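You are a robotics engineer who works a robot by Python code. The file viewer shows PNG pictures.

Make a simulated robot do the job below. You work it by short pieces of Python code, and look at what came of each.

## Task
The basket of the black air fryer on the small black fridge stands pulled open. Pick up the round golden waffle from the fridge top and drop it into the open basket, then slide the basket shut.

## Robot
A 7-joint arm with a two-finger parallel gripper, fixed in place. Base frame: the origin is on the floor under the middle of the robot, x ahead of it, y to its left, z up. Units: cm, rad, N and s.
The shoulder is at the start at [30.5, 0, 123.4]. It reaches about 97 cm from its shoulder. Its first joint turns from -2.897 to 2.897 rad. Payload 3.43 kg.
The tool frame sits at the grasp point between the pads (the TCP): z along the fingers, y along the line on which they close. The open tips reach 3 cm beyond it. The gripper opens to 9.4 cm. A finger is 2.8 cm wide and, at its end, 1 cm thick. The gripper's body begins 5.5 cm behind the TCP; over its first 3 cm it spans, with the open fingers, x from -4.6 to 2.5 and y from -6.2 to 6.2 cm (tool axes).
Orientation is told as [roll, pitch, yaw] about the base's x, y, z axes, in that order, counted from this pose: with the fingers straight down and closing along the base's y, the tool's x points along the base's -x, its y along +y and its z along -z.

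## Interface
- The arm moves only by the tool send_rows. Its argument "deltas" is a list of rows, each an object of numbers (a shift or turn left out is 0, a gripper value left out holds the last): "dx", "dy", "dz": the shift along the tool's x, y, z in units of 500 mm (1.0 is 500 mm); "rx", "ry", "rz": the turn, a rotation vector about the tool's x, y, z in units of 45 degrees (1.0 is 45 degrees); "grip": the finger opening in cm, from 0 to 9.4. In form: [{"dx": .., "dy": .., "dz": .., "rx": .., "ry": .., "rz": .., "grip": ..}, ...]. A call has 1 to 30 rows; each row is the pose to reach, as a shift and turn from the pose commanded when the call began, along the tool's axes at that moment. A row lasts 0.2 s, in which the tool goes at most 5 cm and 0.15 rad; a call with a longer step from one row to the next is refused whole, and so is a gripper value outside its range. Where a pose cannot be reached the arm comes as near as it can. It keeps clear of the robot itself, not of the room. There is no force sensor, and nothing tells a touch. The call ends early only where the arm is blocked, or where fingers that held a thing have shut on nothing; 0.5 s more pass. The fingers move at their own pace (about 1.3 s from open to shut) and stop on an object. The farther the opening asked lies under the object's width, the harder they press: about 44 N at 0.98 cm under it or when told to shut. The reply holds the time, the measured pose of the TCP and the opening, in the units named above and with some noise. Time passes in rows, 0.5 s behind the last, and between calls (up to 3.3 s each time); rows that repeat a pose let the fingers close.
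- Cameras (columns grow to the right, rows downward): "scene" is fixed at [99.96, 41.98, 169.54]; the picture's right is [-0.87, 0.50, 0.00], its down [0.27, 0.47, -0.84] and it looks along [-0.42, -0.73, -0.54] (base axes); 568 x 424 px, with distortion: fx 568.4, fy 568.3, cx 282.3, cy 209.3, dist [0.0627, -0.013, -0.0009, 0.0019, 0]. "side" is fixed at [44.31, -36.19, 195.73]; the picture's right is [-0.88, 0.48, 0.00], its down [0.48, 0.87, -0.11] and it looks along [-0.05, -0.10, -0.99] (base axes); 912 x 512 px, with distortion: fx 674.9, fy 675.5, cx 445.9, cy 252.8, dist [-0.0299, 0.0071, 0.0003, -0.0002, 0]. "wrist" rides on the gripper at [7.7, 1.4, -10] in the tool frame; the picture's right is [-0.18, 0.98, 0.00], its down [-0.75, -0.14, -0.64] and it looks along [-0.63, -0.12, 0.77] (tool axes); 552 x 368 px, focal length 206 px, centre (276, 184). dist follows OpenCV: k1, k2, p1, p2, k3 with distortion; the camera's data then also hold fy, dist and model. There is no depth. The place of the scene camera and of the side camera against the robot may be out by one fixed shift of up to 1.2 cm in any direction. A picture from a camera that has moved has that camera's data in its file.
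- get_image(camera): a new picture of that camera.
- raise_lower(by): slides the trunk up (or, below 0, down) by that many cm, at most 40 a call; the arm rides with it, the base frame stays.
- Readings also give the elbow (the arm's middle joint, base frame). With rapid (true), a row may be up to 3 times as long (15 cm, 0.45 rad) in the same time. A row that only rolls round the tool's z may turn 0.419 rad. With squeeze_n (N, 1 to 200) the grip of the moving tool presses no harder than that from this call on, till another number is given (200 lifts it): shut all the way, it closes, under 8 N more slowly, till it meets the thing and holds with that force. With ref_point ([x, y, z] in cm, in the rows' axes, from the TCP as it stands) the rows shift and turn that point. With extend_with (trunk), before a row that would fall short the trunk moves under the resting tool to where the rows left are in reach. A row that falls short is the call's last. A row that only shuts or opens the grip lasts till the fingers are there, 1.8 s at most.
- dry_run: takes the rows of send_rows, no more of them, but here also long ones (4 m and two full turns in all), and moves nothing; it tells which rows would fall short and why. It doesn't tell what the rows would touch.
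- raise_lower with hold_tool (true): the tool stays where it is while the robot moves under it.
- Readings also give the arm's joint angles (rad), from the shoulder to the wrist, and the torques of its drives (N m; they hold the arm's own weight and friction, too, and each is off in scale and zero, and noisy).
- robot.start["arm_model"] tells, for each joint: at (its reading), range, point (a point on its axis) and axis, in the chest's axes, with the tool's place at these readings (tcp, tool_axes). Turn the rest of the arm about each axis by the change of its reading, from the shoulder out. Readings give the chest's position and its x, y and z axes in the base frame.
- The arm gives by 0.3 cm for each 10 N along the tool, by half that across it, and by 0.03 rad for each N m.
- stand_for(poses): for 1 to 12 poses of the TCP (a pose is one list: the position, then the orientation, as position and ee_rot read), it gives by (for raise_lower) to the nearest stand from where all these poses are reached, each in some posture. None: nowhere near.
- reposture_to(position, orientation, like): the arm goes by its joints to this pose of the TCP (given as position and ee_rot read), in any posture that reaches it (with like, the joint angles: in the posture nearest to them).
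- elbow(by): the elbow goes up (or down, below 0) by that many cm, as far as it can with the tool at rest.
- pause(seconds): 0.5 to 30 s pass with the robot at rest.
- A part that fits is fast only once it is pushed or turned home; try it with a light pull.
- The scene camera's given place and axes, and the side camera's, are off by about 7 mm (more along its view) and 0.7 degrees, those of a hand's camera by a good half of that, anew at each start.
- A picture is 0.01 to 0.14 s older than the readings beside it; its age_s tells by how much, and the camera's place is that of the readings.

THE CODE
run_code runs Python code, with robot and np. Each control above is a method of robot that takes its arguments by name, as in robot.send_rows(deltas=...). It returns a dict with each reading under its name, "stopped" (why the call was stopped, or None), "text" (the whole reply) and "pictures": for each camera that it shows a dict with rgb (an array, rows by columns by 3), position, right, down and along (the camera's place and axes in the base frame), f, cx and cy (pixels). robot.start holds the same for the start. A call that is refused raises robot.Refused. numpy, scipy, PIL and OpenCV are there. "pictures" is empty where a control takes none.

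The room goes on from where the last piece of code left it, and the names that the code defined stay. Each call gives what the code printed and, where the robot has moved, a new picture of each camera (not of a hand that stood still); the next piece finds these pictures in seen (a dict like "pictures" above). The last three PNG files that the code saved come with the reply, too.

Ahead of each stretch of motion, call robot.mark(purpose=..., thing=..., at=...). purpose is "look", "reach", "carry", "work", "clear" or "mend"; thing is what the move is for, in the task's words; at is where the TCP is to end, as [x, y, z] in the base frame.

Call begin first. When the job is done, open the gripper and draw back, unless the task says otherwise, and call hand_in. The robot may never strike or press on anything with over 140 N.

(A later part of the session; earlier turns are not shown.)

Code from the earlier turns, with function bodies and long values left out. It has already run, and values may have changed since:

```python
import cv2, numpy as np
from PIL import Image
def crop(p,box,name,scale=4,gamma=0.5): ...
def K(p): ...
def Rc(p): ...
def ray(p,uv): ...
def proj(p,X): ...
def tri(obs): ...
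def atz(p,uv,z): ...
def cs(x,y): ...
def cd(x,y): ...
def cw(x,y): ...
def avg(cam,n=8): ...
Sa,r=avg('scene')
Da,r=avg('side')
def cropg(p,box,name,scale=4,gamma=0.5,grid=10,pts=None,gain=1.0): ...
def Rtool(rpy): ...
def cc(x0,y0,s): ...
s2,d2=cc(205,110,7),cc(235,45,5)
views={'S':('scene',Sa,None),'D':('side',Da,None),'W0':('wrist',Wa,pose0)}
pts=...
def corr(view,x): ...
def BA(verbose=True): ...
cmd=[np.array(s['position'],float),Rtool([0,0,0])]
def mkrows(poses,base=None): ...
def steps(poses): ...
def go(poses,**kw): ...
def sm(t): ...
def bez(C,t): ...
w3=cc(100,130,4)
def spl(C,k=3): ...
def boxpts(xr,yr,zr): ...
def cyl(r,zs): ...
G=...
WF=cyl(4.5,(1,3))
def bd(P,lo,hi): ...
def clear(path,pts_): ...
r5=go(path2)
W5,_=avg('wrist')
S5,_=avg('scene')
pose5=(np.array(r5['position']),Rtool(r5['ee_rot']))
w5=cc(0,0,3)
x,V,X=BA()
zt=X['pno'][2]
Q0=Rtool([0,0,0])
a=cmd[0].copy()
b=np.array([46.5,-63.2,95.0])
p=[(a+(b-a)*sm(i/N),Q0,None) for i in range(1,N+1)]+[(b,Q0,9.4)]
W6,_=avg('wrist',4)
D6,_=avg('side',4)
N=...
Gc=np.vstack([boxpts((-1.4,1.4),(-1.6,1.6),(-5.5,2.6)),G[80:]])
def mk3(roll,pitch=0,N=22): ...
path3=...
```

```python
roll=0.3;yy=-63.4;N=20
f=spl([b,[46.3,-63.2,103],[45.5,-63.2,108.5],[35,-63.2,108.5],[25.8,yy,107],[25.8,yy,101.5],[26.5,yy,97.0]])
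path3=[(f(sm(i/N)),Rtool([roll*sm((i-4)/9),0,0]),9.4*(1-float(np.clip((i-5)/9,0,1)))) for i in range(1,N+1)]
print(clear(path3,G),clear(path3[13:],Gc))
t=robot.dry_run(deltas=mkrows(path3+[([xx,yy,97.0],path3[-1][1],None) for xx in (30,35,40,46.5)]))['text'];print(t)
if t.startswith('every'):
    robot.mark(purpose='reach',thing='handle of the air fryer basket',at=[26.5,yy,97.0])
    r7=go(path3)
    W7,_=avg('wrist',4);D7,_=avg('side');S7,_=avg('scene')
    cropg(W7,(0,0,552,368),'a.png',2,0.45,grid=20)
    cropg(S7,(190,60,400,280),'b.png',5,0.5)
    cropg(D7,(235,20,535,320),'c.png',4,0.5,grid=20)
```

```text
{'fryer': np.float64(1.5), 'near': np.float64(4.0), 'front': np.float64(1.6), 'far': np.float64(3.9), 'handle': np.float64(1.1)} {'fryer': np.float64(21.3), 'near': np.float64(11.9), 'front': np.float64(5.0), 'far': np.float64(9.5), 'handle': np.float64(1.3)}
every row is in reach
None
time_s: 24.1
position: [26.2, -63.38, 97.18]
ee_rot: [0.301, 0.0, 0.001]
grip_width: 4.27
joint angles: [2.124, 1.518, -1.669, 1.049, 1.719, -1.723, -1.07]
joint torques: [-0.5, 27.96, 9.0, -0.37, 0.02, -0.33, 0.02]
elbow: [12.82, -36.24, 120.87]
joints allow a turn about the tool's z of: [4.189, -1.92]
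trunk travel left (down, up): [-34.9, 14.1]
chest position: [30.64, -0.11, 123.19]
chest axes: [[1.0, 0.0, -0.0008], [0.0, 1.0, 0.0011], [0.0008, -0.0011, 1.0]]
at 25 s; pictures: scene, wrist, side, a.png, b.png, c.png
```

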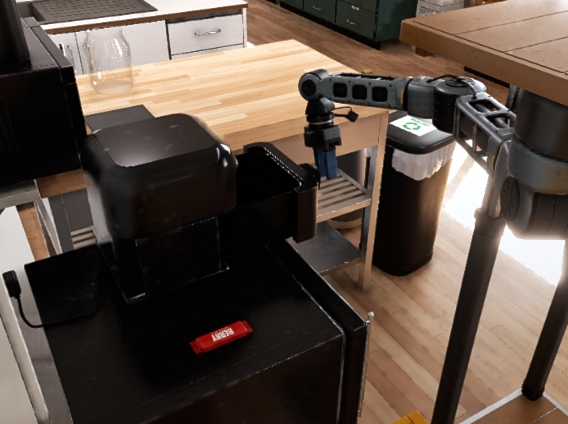

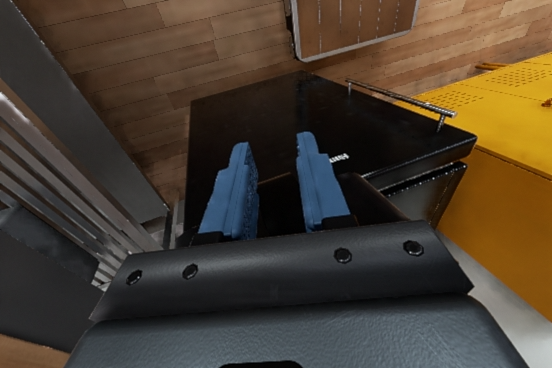

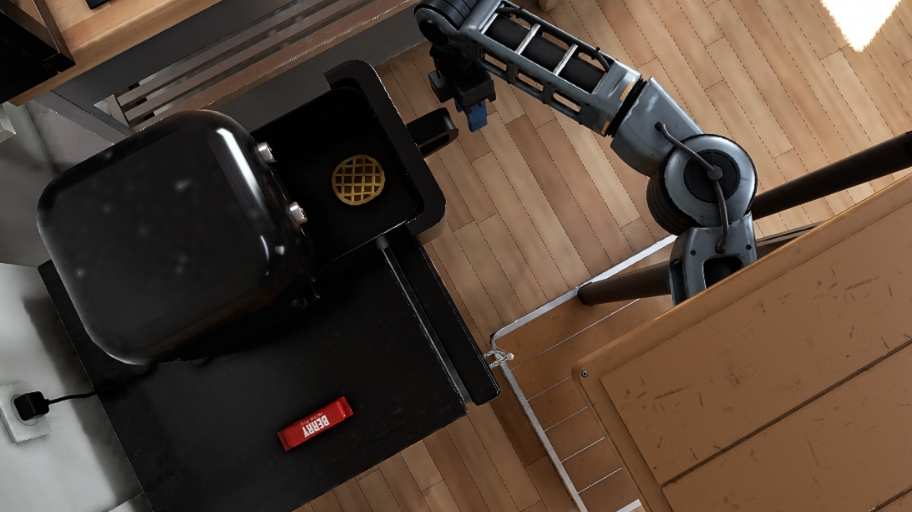

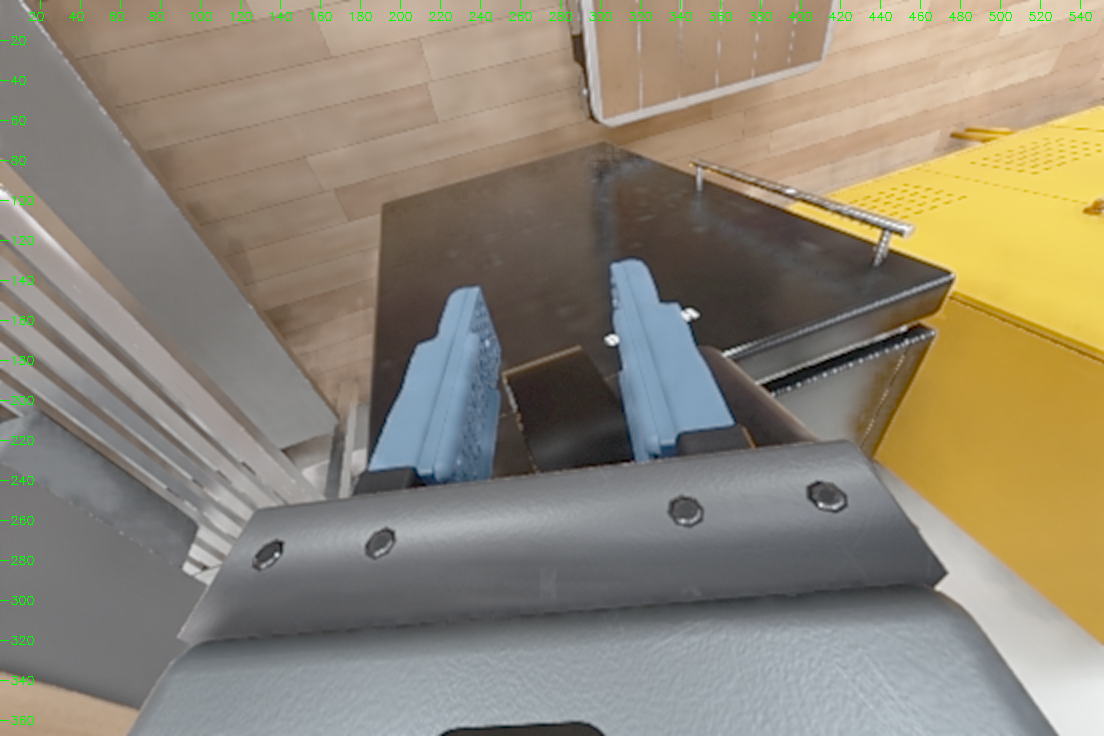

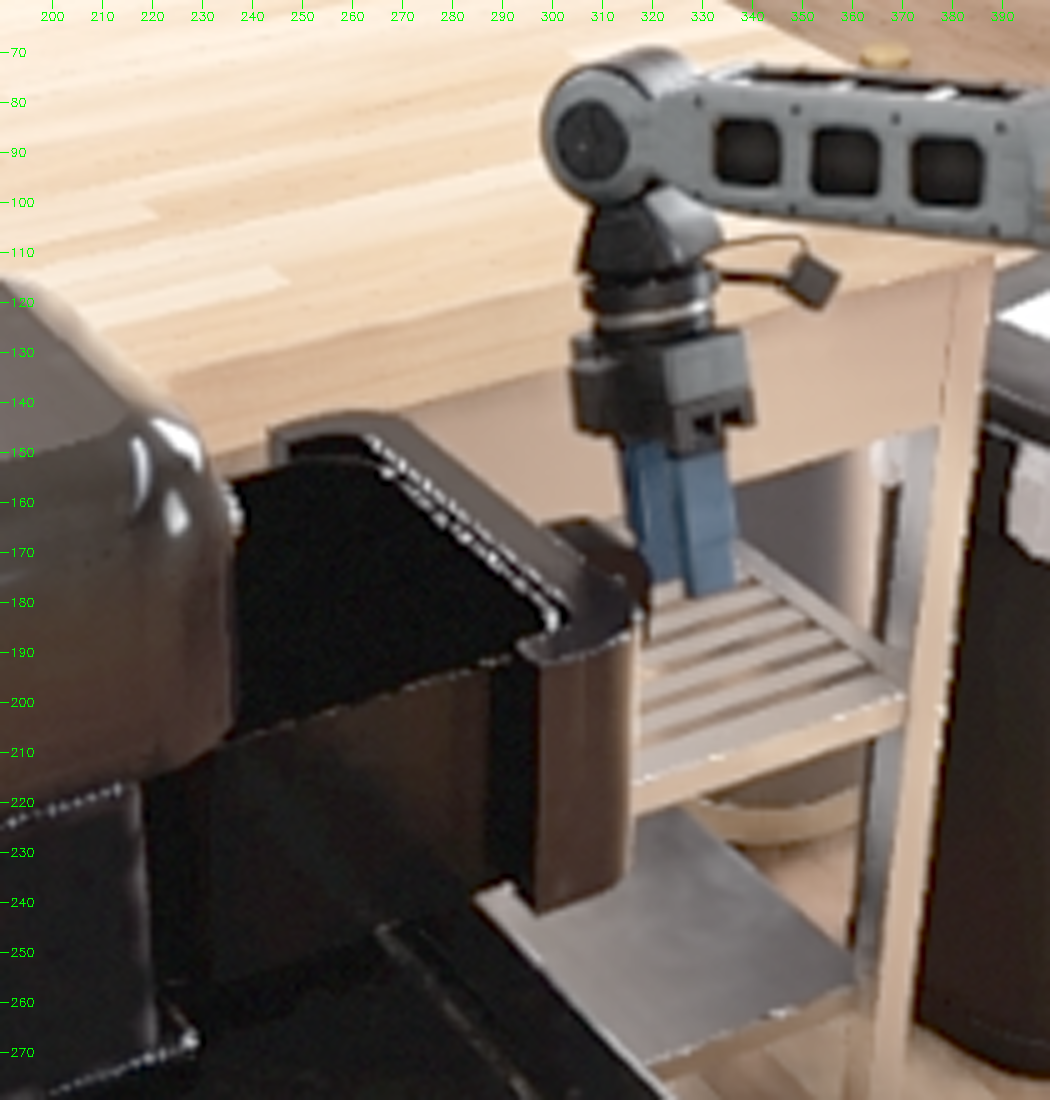

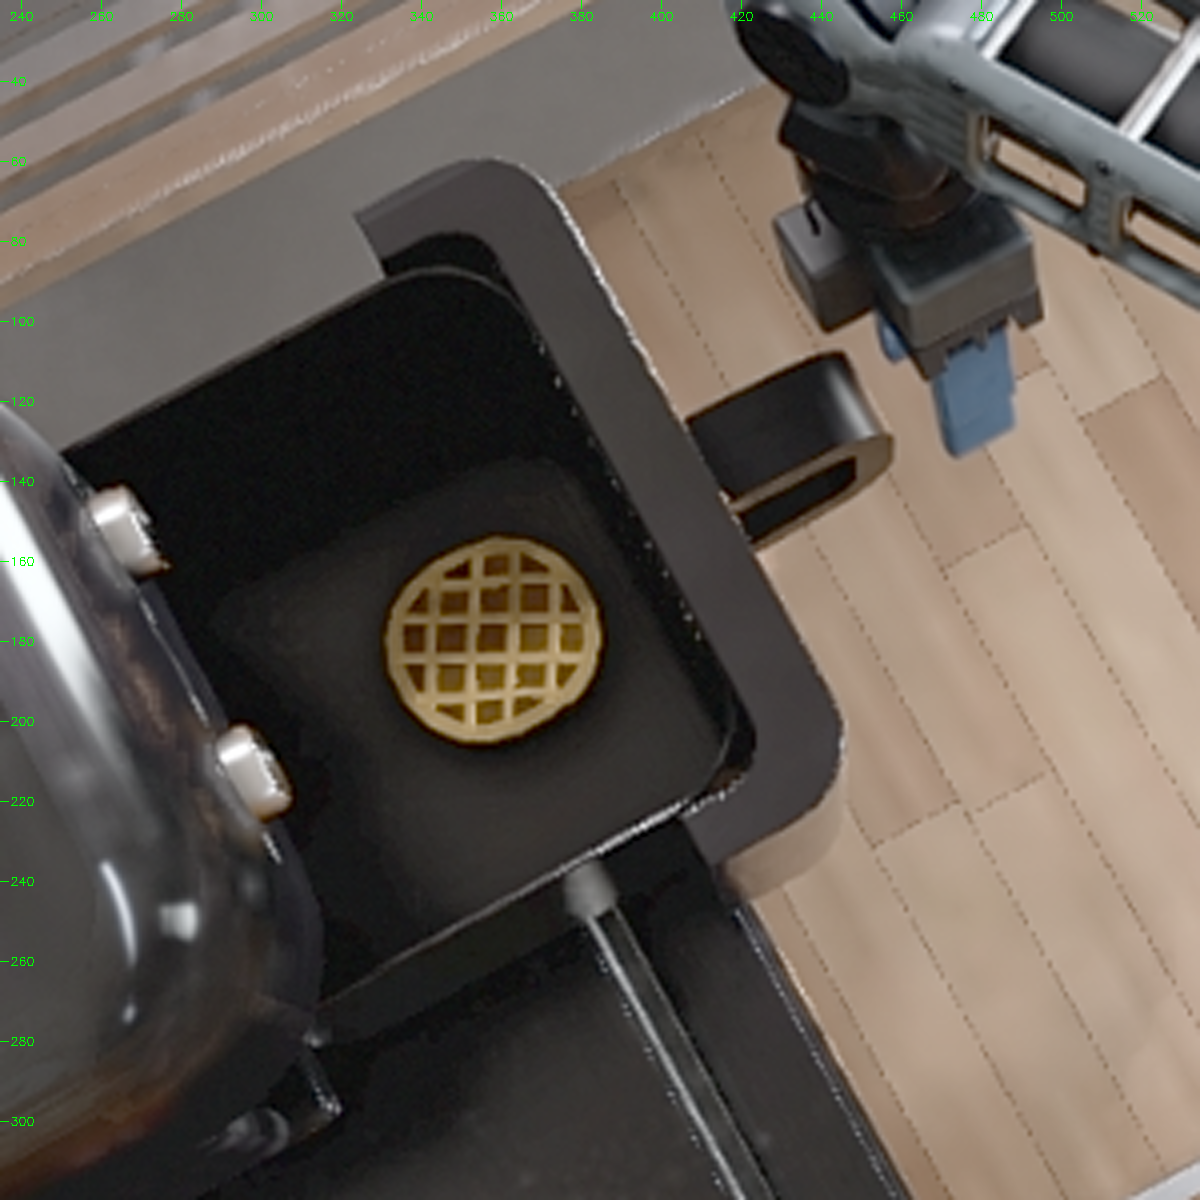

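```python
print('side wall front bottom',atz(V['W1'],w3(612,252),87.2),atz(V['S'],s2(118,1128),87.2))
def aty(p,uv,y):
    o,v=ray(p,uv);return (o+v*(y-o[1])/v[1]).round(2)
print('side wall front top',aty(V['S'],s2(93,745),-49.9),'panel',aty(V['S'],s2(648,585),-49.8))
pose7=(np.array(r7['position']),Rtool(r7['ee_rot']));V7=corr(('wrist',W7,pose7),x)
def atx(p,uv,xx):
    o,v=ray(p,uv);return (o+v*(xx-o[0])/v[0]).round(2)
w7=cc(0,0,2)
print([atx(V7,w7(*uv),29.8) for uv in [(503,372),(580,347),(535,470),(618,405)]])
robot.mark(purpose='reach',thing='handle of the air fryer basket',at=[26.5,yy,97.0])
r8=go([(cmd[0],cmd[1],0.0)],squeeze_n=200)
```

```text
side wall front bottom [ 62.41 -50.99  87.2 ] [ 62.41 -50.57  87.2 ]
side wall front top [ 62.65 -49.9  102.54] panel [ 43.3  -49.8  102.32]
[array([ 29.8 , -64.94,  92.85]), array([ 29.8 , -61.36,  92.95]), array([ 29.8 , -65.05,  98.44]), array([ 29.8 , -61.38,  96.99])]
None
time_s: 25.5
position: [26.36, -63.51, 97.08]
ee_rot: [0.302, -0.004, 0.001]
grip_width: 0.0
joint angles: [2.122, 1.517, -1.665, 1.044, 1.717, -1.724, -1.073]
joint torques: [0.14, 27.41, 9.16, -0.22, 0.06, -0.23, 0.04]
elbow: [12.78, -36.32, 120.83]
joints allow a turn about the tool's z of: [4.189, -1.92]
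trunk travel left (down, up): [-34.9, 14.1]
chest position: [30.64, -0.12, 123.19]
chest axes: [[1.0, 0.0, -0.0008], [0.0, 1.0, 0.0011], [0.0008, -0.0011, 1.0]]
at 26 s; pictures: scene, wrist, side
```

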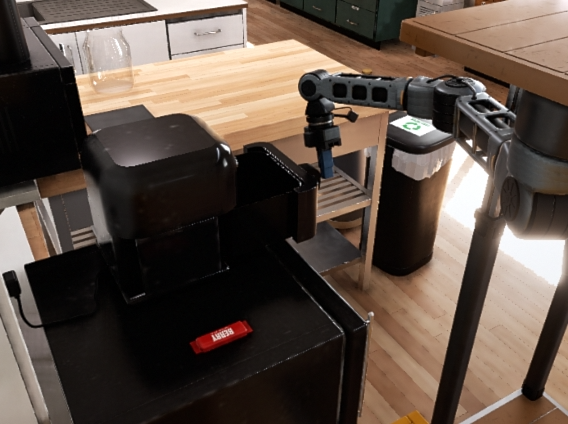

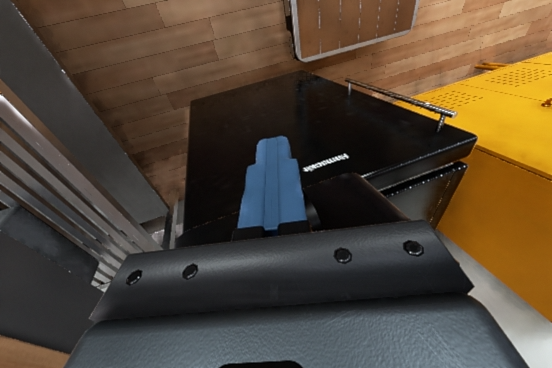

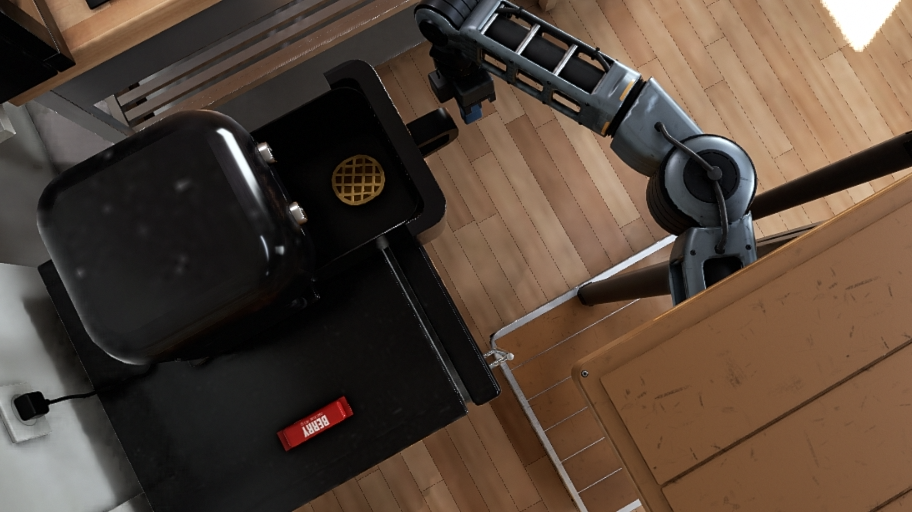

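```python
a=cmd[0].copy();e=np.array([46.3,-63.6,97.0]);N=20
p4=[(a+(e-a)*sm(i/N),Rtool([.3,-.1*sm((i-4)/14),0]),None) for i in range(1,N+1)]
t=robot.dry_run(deltas=mkrows(p4))['text'];print(t,clear(p4,Gc)['fryer'])
if t.startswith('every'):
    robot.mark(purpose='work',thing='air fryer basket',at=[47.0,-63.6,97.0])
    r9=go(p4)
    D9,_=avg('side');S9,_=avg('scene')
    cropg(S9,(170,100,310,290),'b.png',7,0.45)
    cropg(D9,(215,60,455,320),'c.png',5,0.5,grid=20)
```

```text
every row is in reach 3.2
None
time_s: 29.9
position: [46.33, -63.46, 97.27]
ee_rot: [0.304, -0.094, 0.001]
grip_width: 0.0
joint angles: [1.824, 1.478, -1.593, 0.953, 1.775, -1.67, -0.878]
joint torques: [0.18, 27.71, 9.07, 0.57, 0.32, 0.0, 0.04]
elbow: [24.22, -39.76, 119.66]
joints allow a turn about the tool's z of: [4.014, -2.094]
trunk travel left (down, up): [-34.9, 14.1]
chest position: [30.67, -0.12, 123.23]
chest axes: [[1.0, 0.0, -0.0011], [0.0, 1.0, 0.0012], [0.0011, -0.0012, 1.0]]
at 30 s; pictures: scene, wrist, side, b.png, c.png
```

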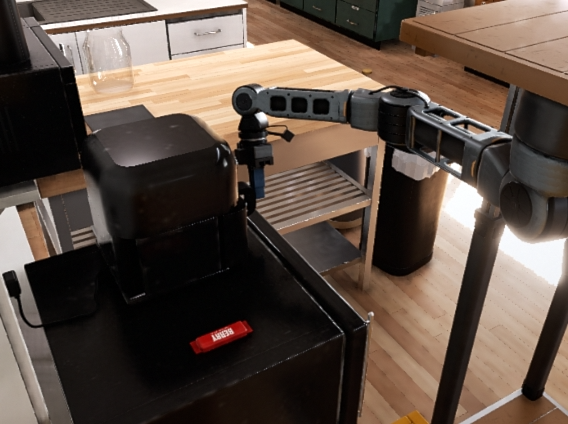

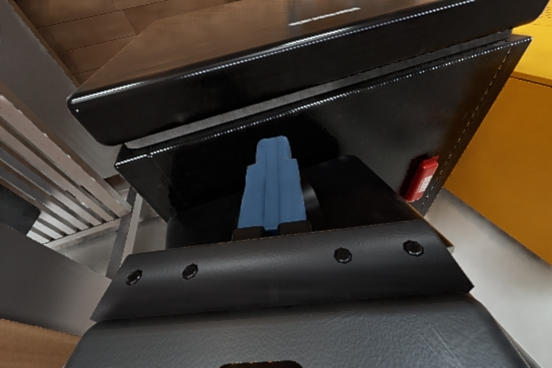

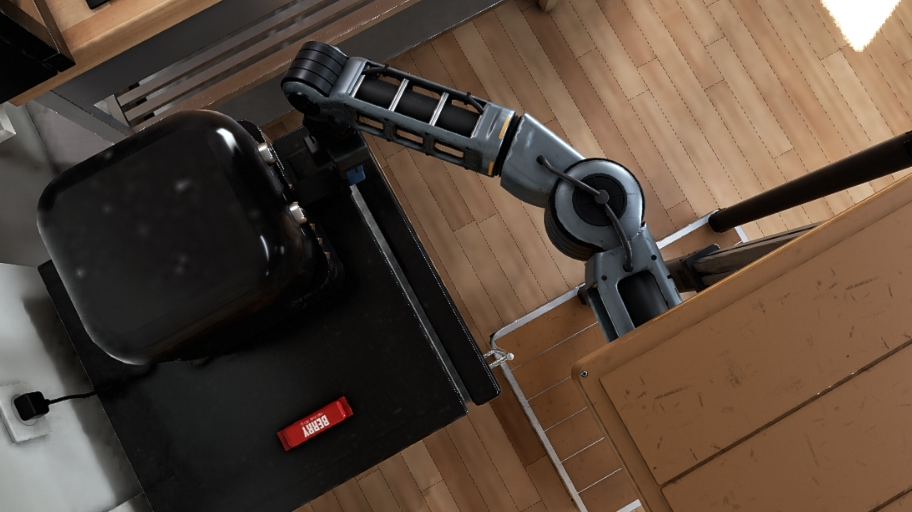

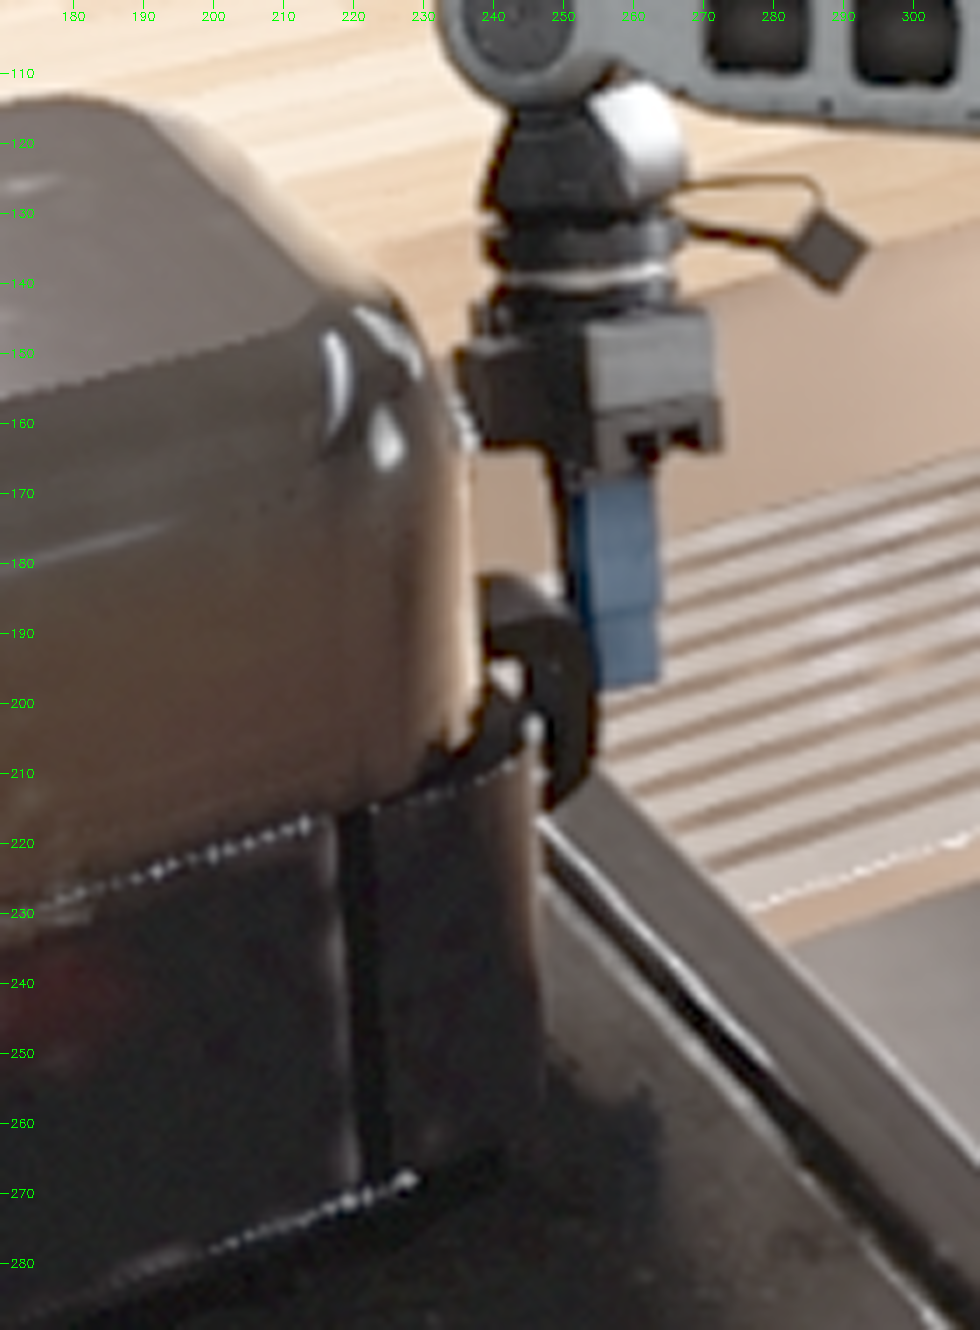

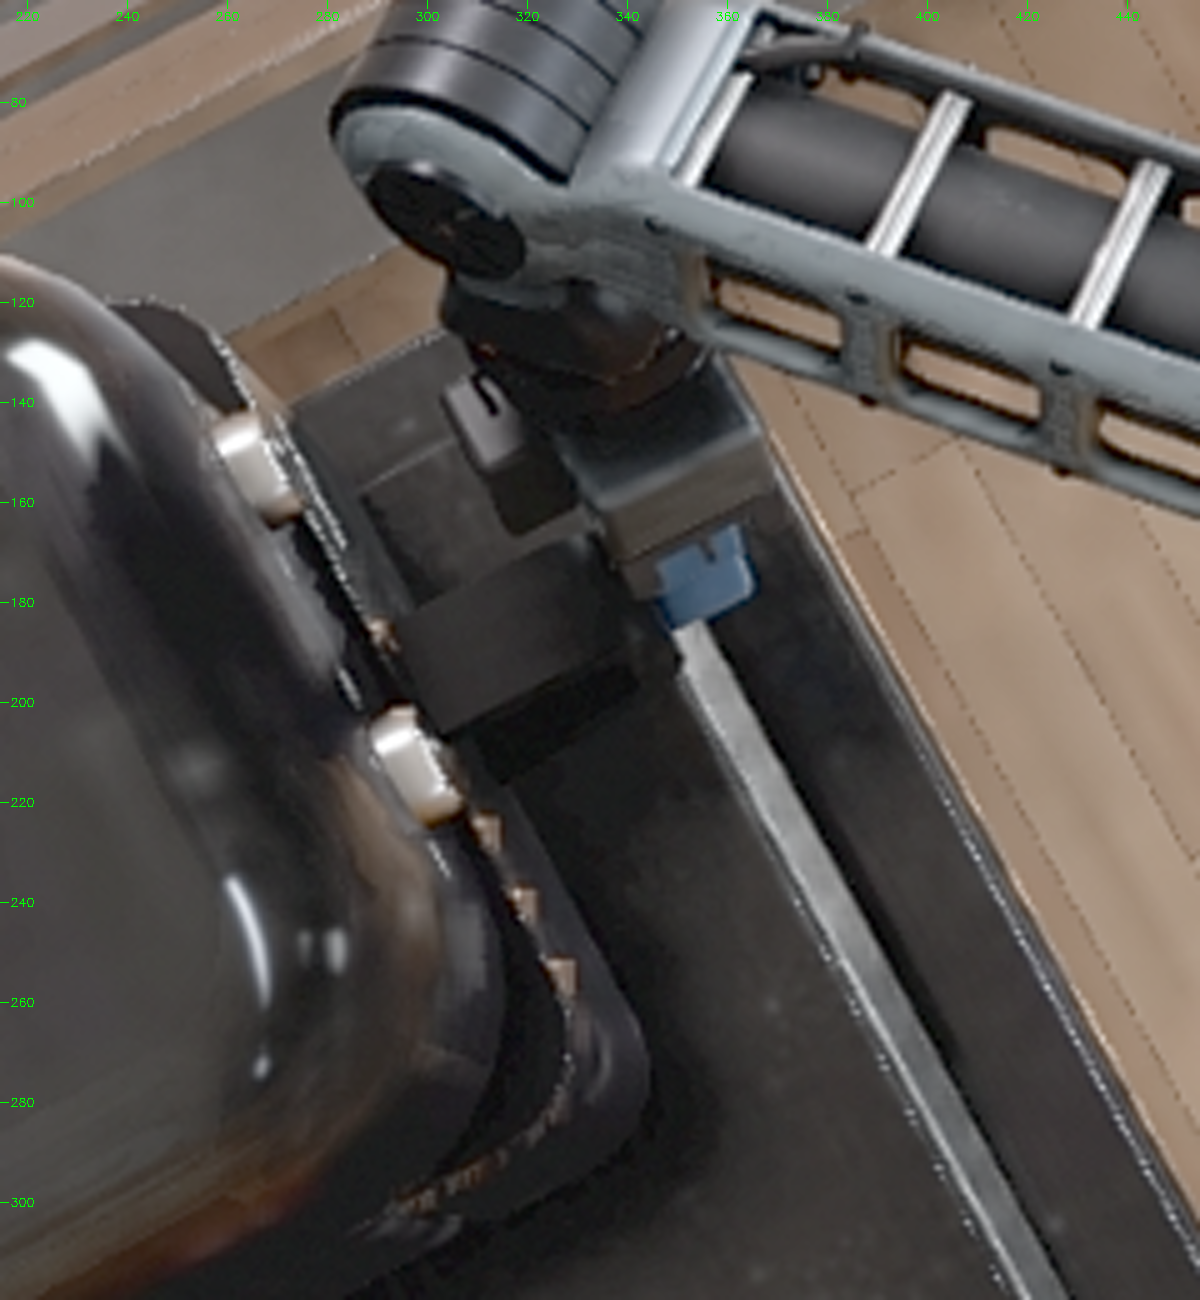

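```python
s9=cc(170,100,7)
print(aty(V['S'],s9(372,810),-49.8),aty(V['S'],s9(335,820),-49.8))
a=cmd[0].copy();e=np.array([47.7,-63.6,97.0]);N=5
robot.mark(purpose='work',thing='air fryer basket',at=list(e))
r10=go([(a+(e-a)*sm(i/N),cmd[1],None) for i in range(1,N+1)])
D10,_=avg('side');S10,_=avg('scene')
cropg(S10,(170,100,310,290),'b.png',7,0.45)
cropg(D10,(215,60,455,320),'c.png',5,0.5,grid=20)
def shift(A,B,box):
    x0,y0,x1,y1=box;g=lambda P:P['rgb'][y0:y1,x0:x1].mean(2).astype(np.float32)
    M=np.eye(2,3,dtype=np.float32);_,M=cv2.findTransformECC(g(A),g(B),M,cv2.MOTION_TRANSLATION);return M[:,2].round(2)
print('fryer shift px',shift(Da,D9,(30,100,210,230)),shift(Da,D10,(30,100,210,230)),shift(Sa,S10,(90,125,200,180)))
```

```text
[ 61.58 -49.8  102.42] [ 62.79 -49.8  102.47]
None
time_s: 31.1
position: [46.89, -63.6, 97.09]
ee_rot: [0.301, -0.081, -0.001]
grip_width: 0.0
joint angles: [1.799, 1.478, -1.592, 0.929, 1.765, -1.679, -0.873]
joint torques: [-9.04, 27.09, 11.68, 4.42, 2.98, 2.12, 0.02]
elbow: [24.84, -39.95, 119.48]
joints allow a turn about the tool's z of: [4.189, -2.094]
trunk travel left (down, up): [-34.9, 14.1]
chest position: [30.44, -0.15, 123.24]
chest axes: [[1.0, -0.0002, -0.0006], [0.0002, 1.0, 0.0012], [0.0006, -0.0012, 1.0]]
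fryer shift px [-0.27  0.28] [0.01 0.01] [ 0.01 -0.04]
at 31 s; pictures: scene, wrist, side, b.png, c.png
```

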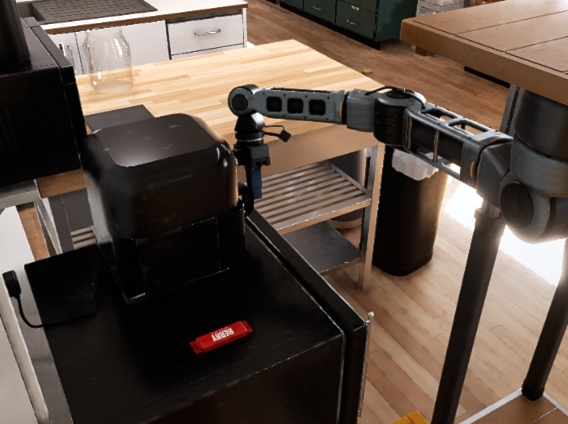

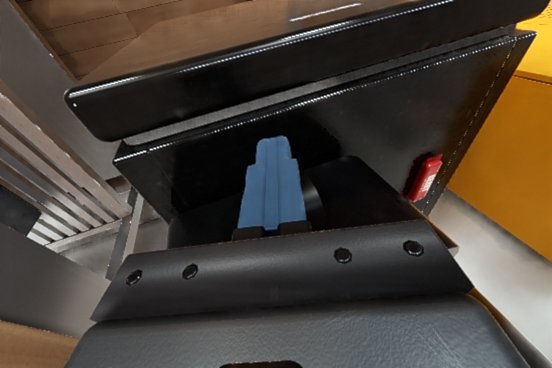

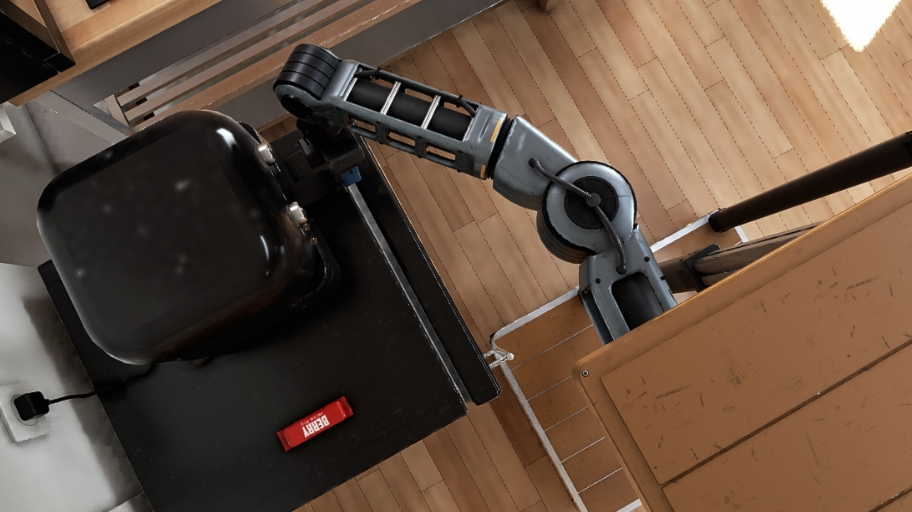

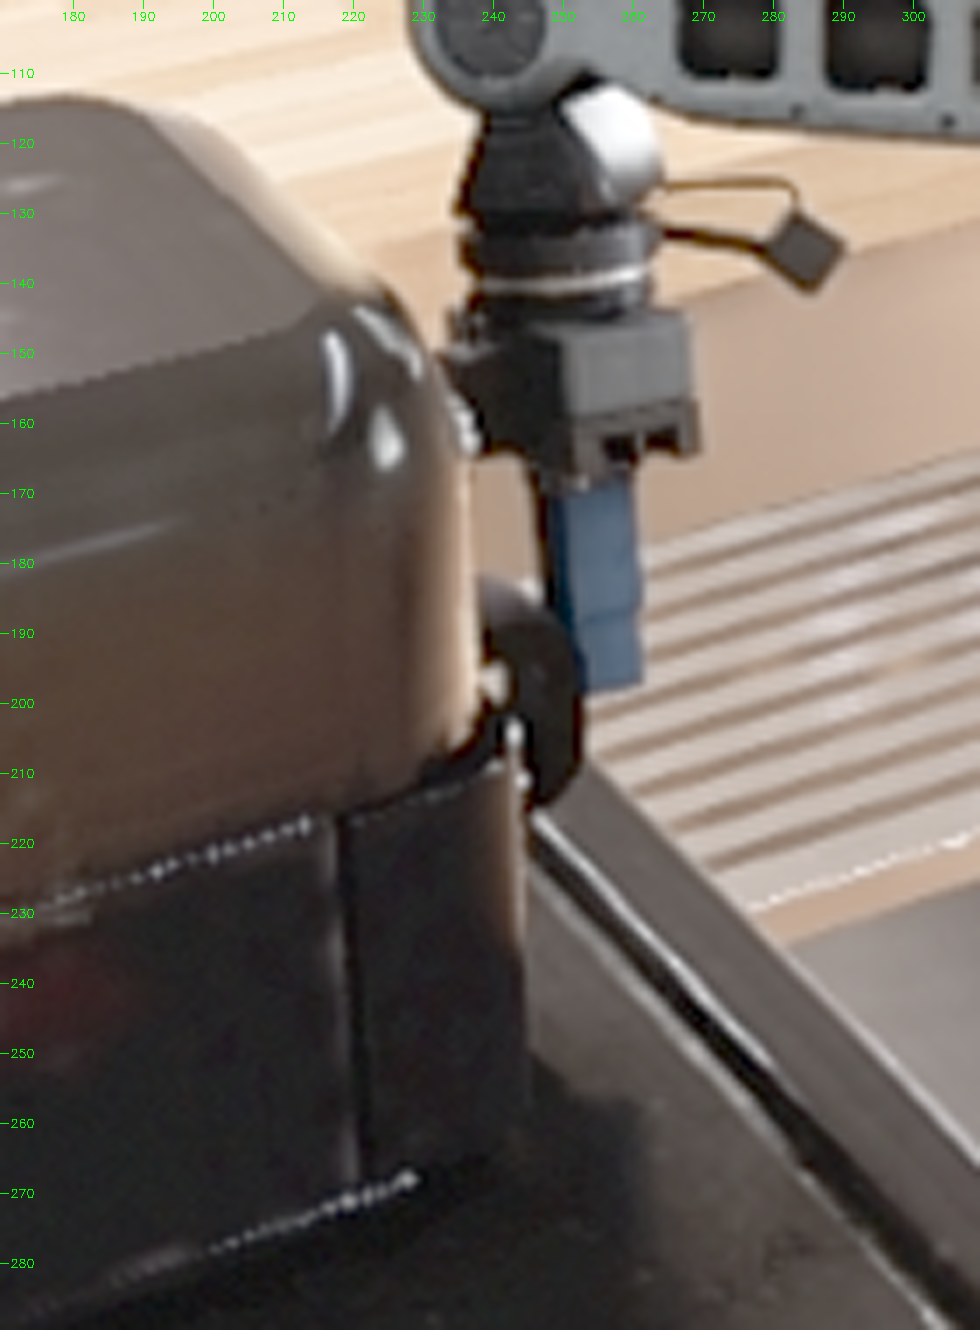

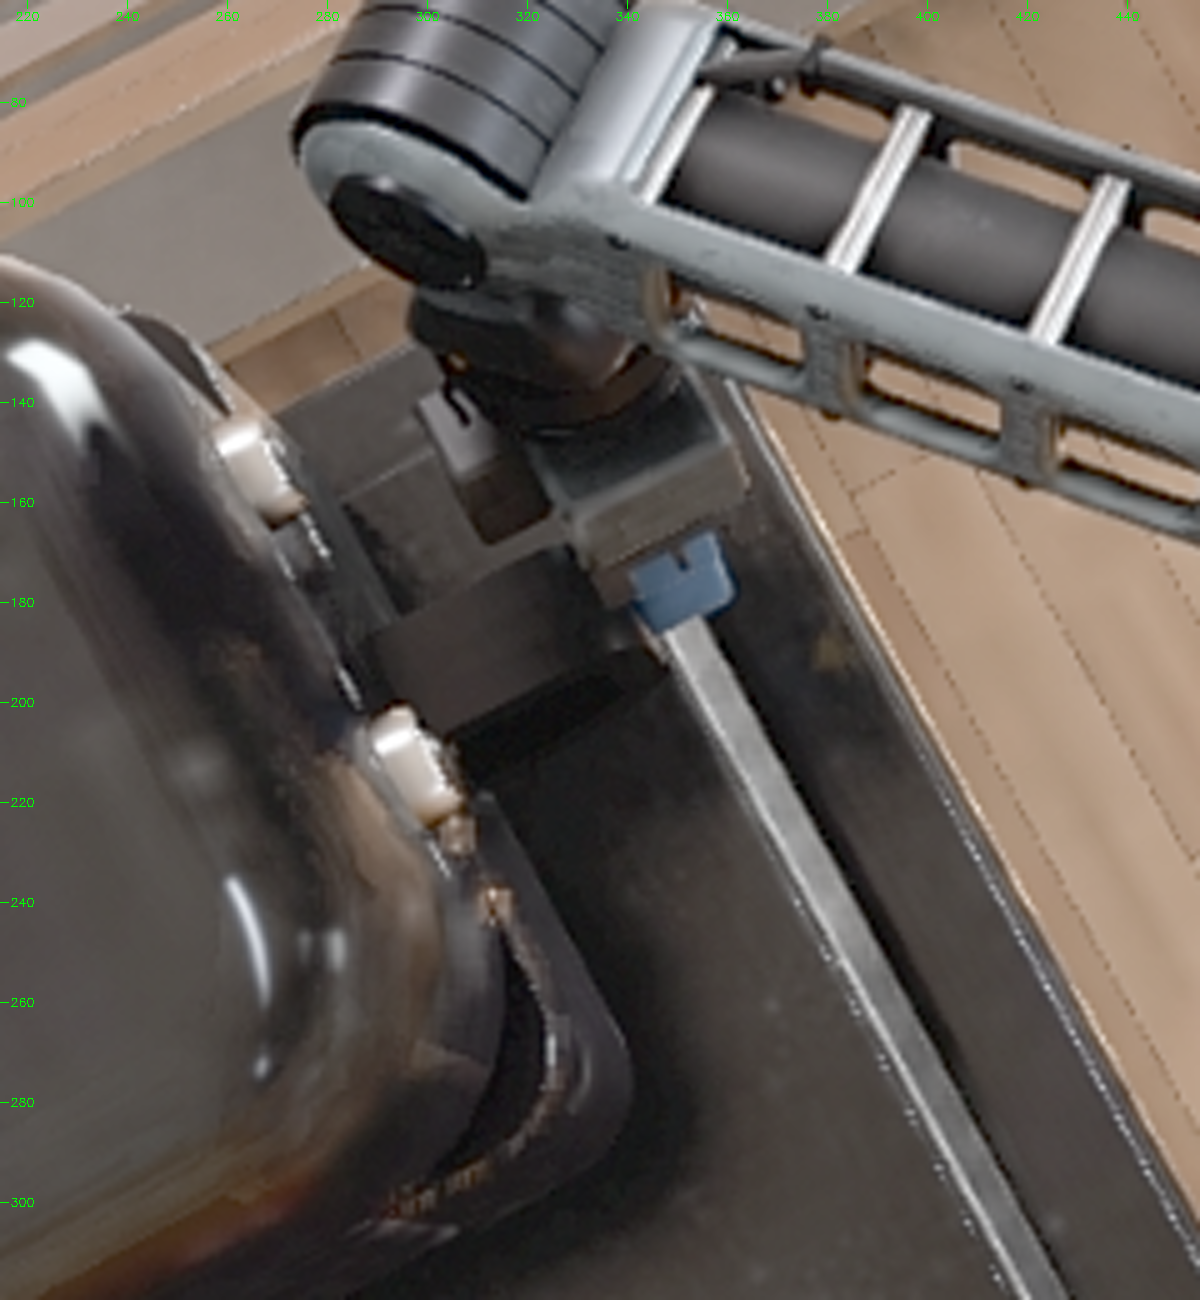

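```python
S10,_=avg('scene',16);D10,_=avg('side',16)
for nm,P in (('start',Sa),('9',S9),('10',S10)):
    g_=P['rgb'].mean(2)
    prof=np.mean([np.interp(np.arange(212,230,1.0)+(v-225)*0.062,np.arange(568),g_[v]) for v in range(222,260)],0)
    print(nm,prof.round(1))
def ortho(p,view,z,xr,yr,res=0.03):
    xs=np.arange(xr[0],xr[1],res);ys=np.arange(yr[0],yr[1],res)
    XX,YY=np.meshgrid(xs,ys);uv=proj(view,np.c_[XX.ravel(),YY.ravel(),np.full(XX.size,z)]).reshape(*XX.shape,2).astype(np.float32)
    im=cv2.remap(((p['rgb']/255)**0.45*255).astype(np.uint8),uv[...,0],uv[...,1],cv2.INTER_CUBIC)
    for xx in range(int(np.ceil(xr[0])),int(xr[1])+1):
        c=int((xx-xr[0])/res);cv2.line(im,(c,0),(c,10),(0,255,0),1);cv2.putText(im,str(xx),(c-8,22),0,0.35,(0,255,0),1);cv2.line(im,(c,495),(c,500),(0,255,0),1)
    return im
Image.fromarray(np.hstack([ortho(P,V['D'],102.4,(51,64),(-78,-48)) for P in (Da,D9,D10)])).save('a.png')
cropg(S10,(195,190,265,285),'b.png',12,0.4)
```

```text
start [ 3.   3.   3.6  5.2  8.6 12.9  8.   1.6  1.   1.1  1.1  1.1  1.2  1.5
  1.7  1.9  2.1  2.2]
9 [ 2.9  2.9  3.3  4.5  7.2 10.2  5.4  1.3  1.1  1.   1.   1.8  2.6  2.7
  2.7  2.8  2.8  2.8]
10 [2.9 2.8 3.1 4.  6.1 8.4 4.4 1.2 1.4 2.6 2.7 2.5 2.6 2.7 2.7 2.7 2.6 2.6]
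at 31 s; pictures: a.png, b.png
```

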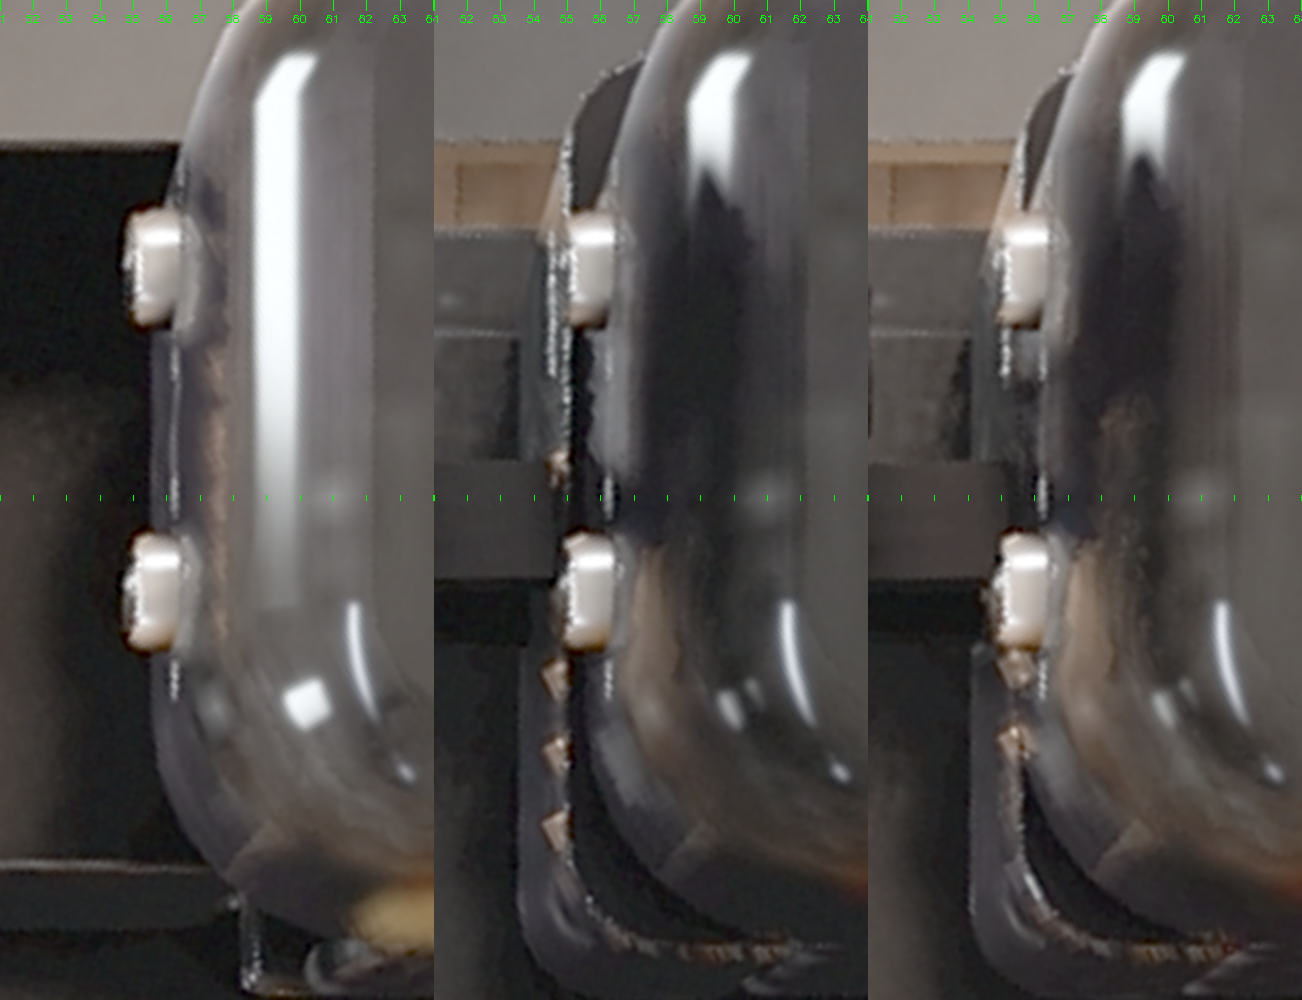

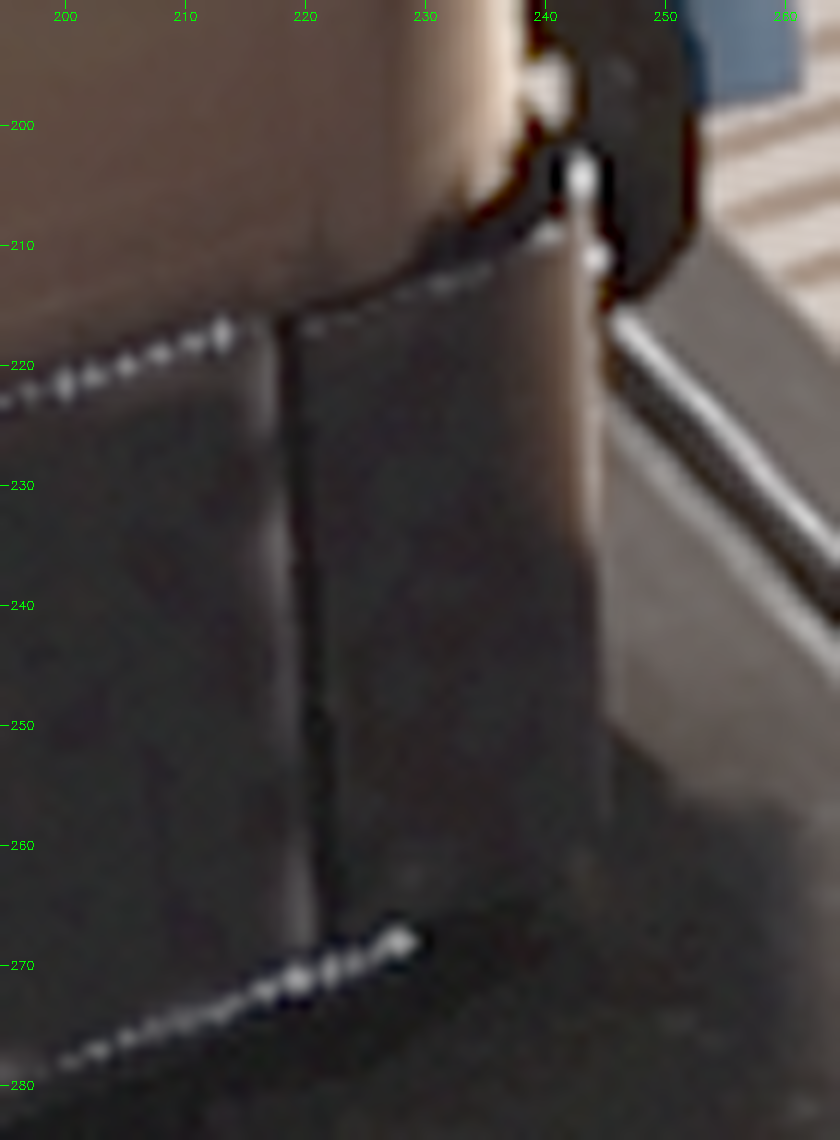

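```python
a=cmd[0].copy();e=np.array([36,-61,110.]);N=10
f=spl([a,[41,-63.6,97.5],[37,-63,102],e])
p5=[(f(sm(i/N)),Rtool([.3-.1*sm(i/N),-.1*(1-sm((i-2)/8)),0]),(0.0 if i<4 else 9.4)) for i in range(1,N+1)]
t=robot.dry_run(deltas=mkrows(p5))['text'];print(t)
if t.startswith('every'):
    robot.mark(purpose='clear',thing='air fryer basket',at=list(e))
    r11=go(p5)
    S11,_=avg('scene',12);D11,_=avg('side',12)
    Image.fromarray(np.hstack([ortho(P,V['D'],102.4,(51,64),(-78,-48)) for P in (Da,D10,D11)])).save('a.png')
    cropg(S11,(70,100,310,370),'b.png',4,0.45,grid=20)
    g_=S11['rgb'].mean(2)
    print(np.mean([np.interp(np.arange(212,230,1.0)+(v-225)*0.062,np.arange(568),g_[v]) for v in range(222,260)],0).round(1))
    print('fryer',shift(Da,D11,(30,100,210,230)),'bar',shift(Sa,S11,(182,324,262,360)))
```

```text
every row is in reach
None
time_s: 33.6
position: [35.89, -60.91, 110.07]
ee_rot: [0.207, 0.003, -0.002]
grip_width: 9.4
joint angles: [2.096, 1.686, -1.548, 1.286, 1.819, -1.77, -0.784]
joint torques: [-0.27, 26.05, 10.23, -1.08, 0.19, -0.21, 0.09]
elbow: [13.83, -36.44, 128.17]
joints allow a turn about the tool's z of: [3.316, -2.094]
trunk travel left (down, up): [-34.9, 14.1]
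chest position: [30.63, -0.11, 123.16]
chest axes: [[1.0, 0.0, -0.0009], [0.0, 1.0, 0.0011], [0.0009, -0.0011, 1.0]]
[2.9 2.8 3.1 4.1 6.2 8.3 4.4 1.2 1.4 2.6 2.8 2.7 2.6 2.7 2.7 2.8 2.7 2.6]
fryer [ 0.01 -0.  ] bar [-0.07 -0.04]
at 34 s; pictures: scene, wrist, side, a.png, b.png
```

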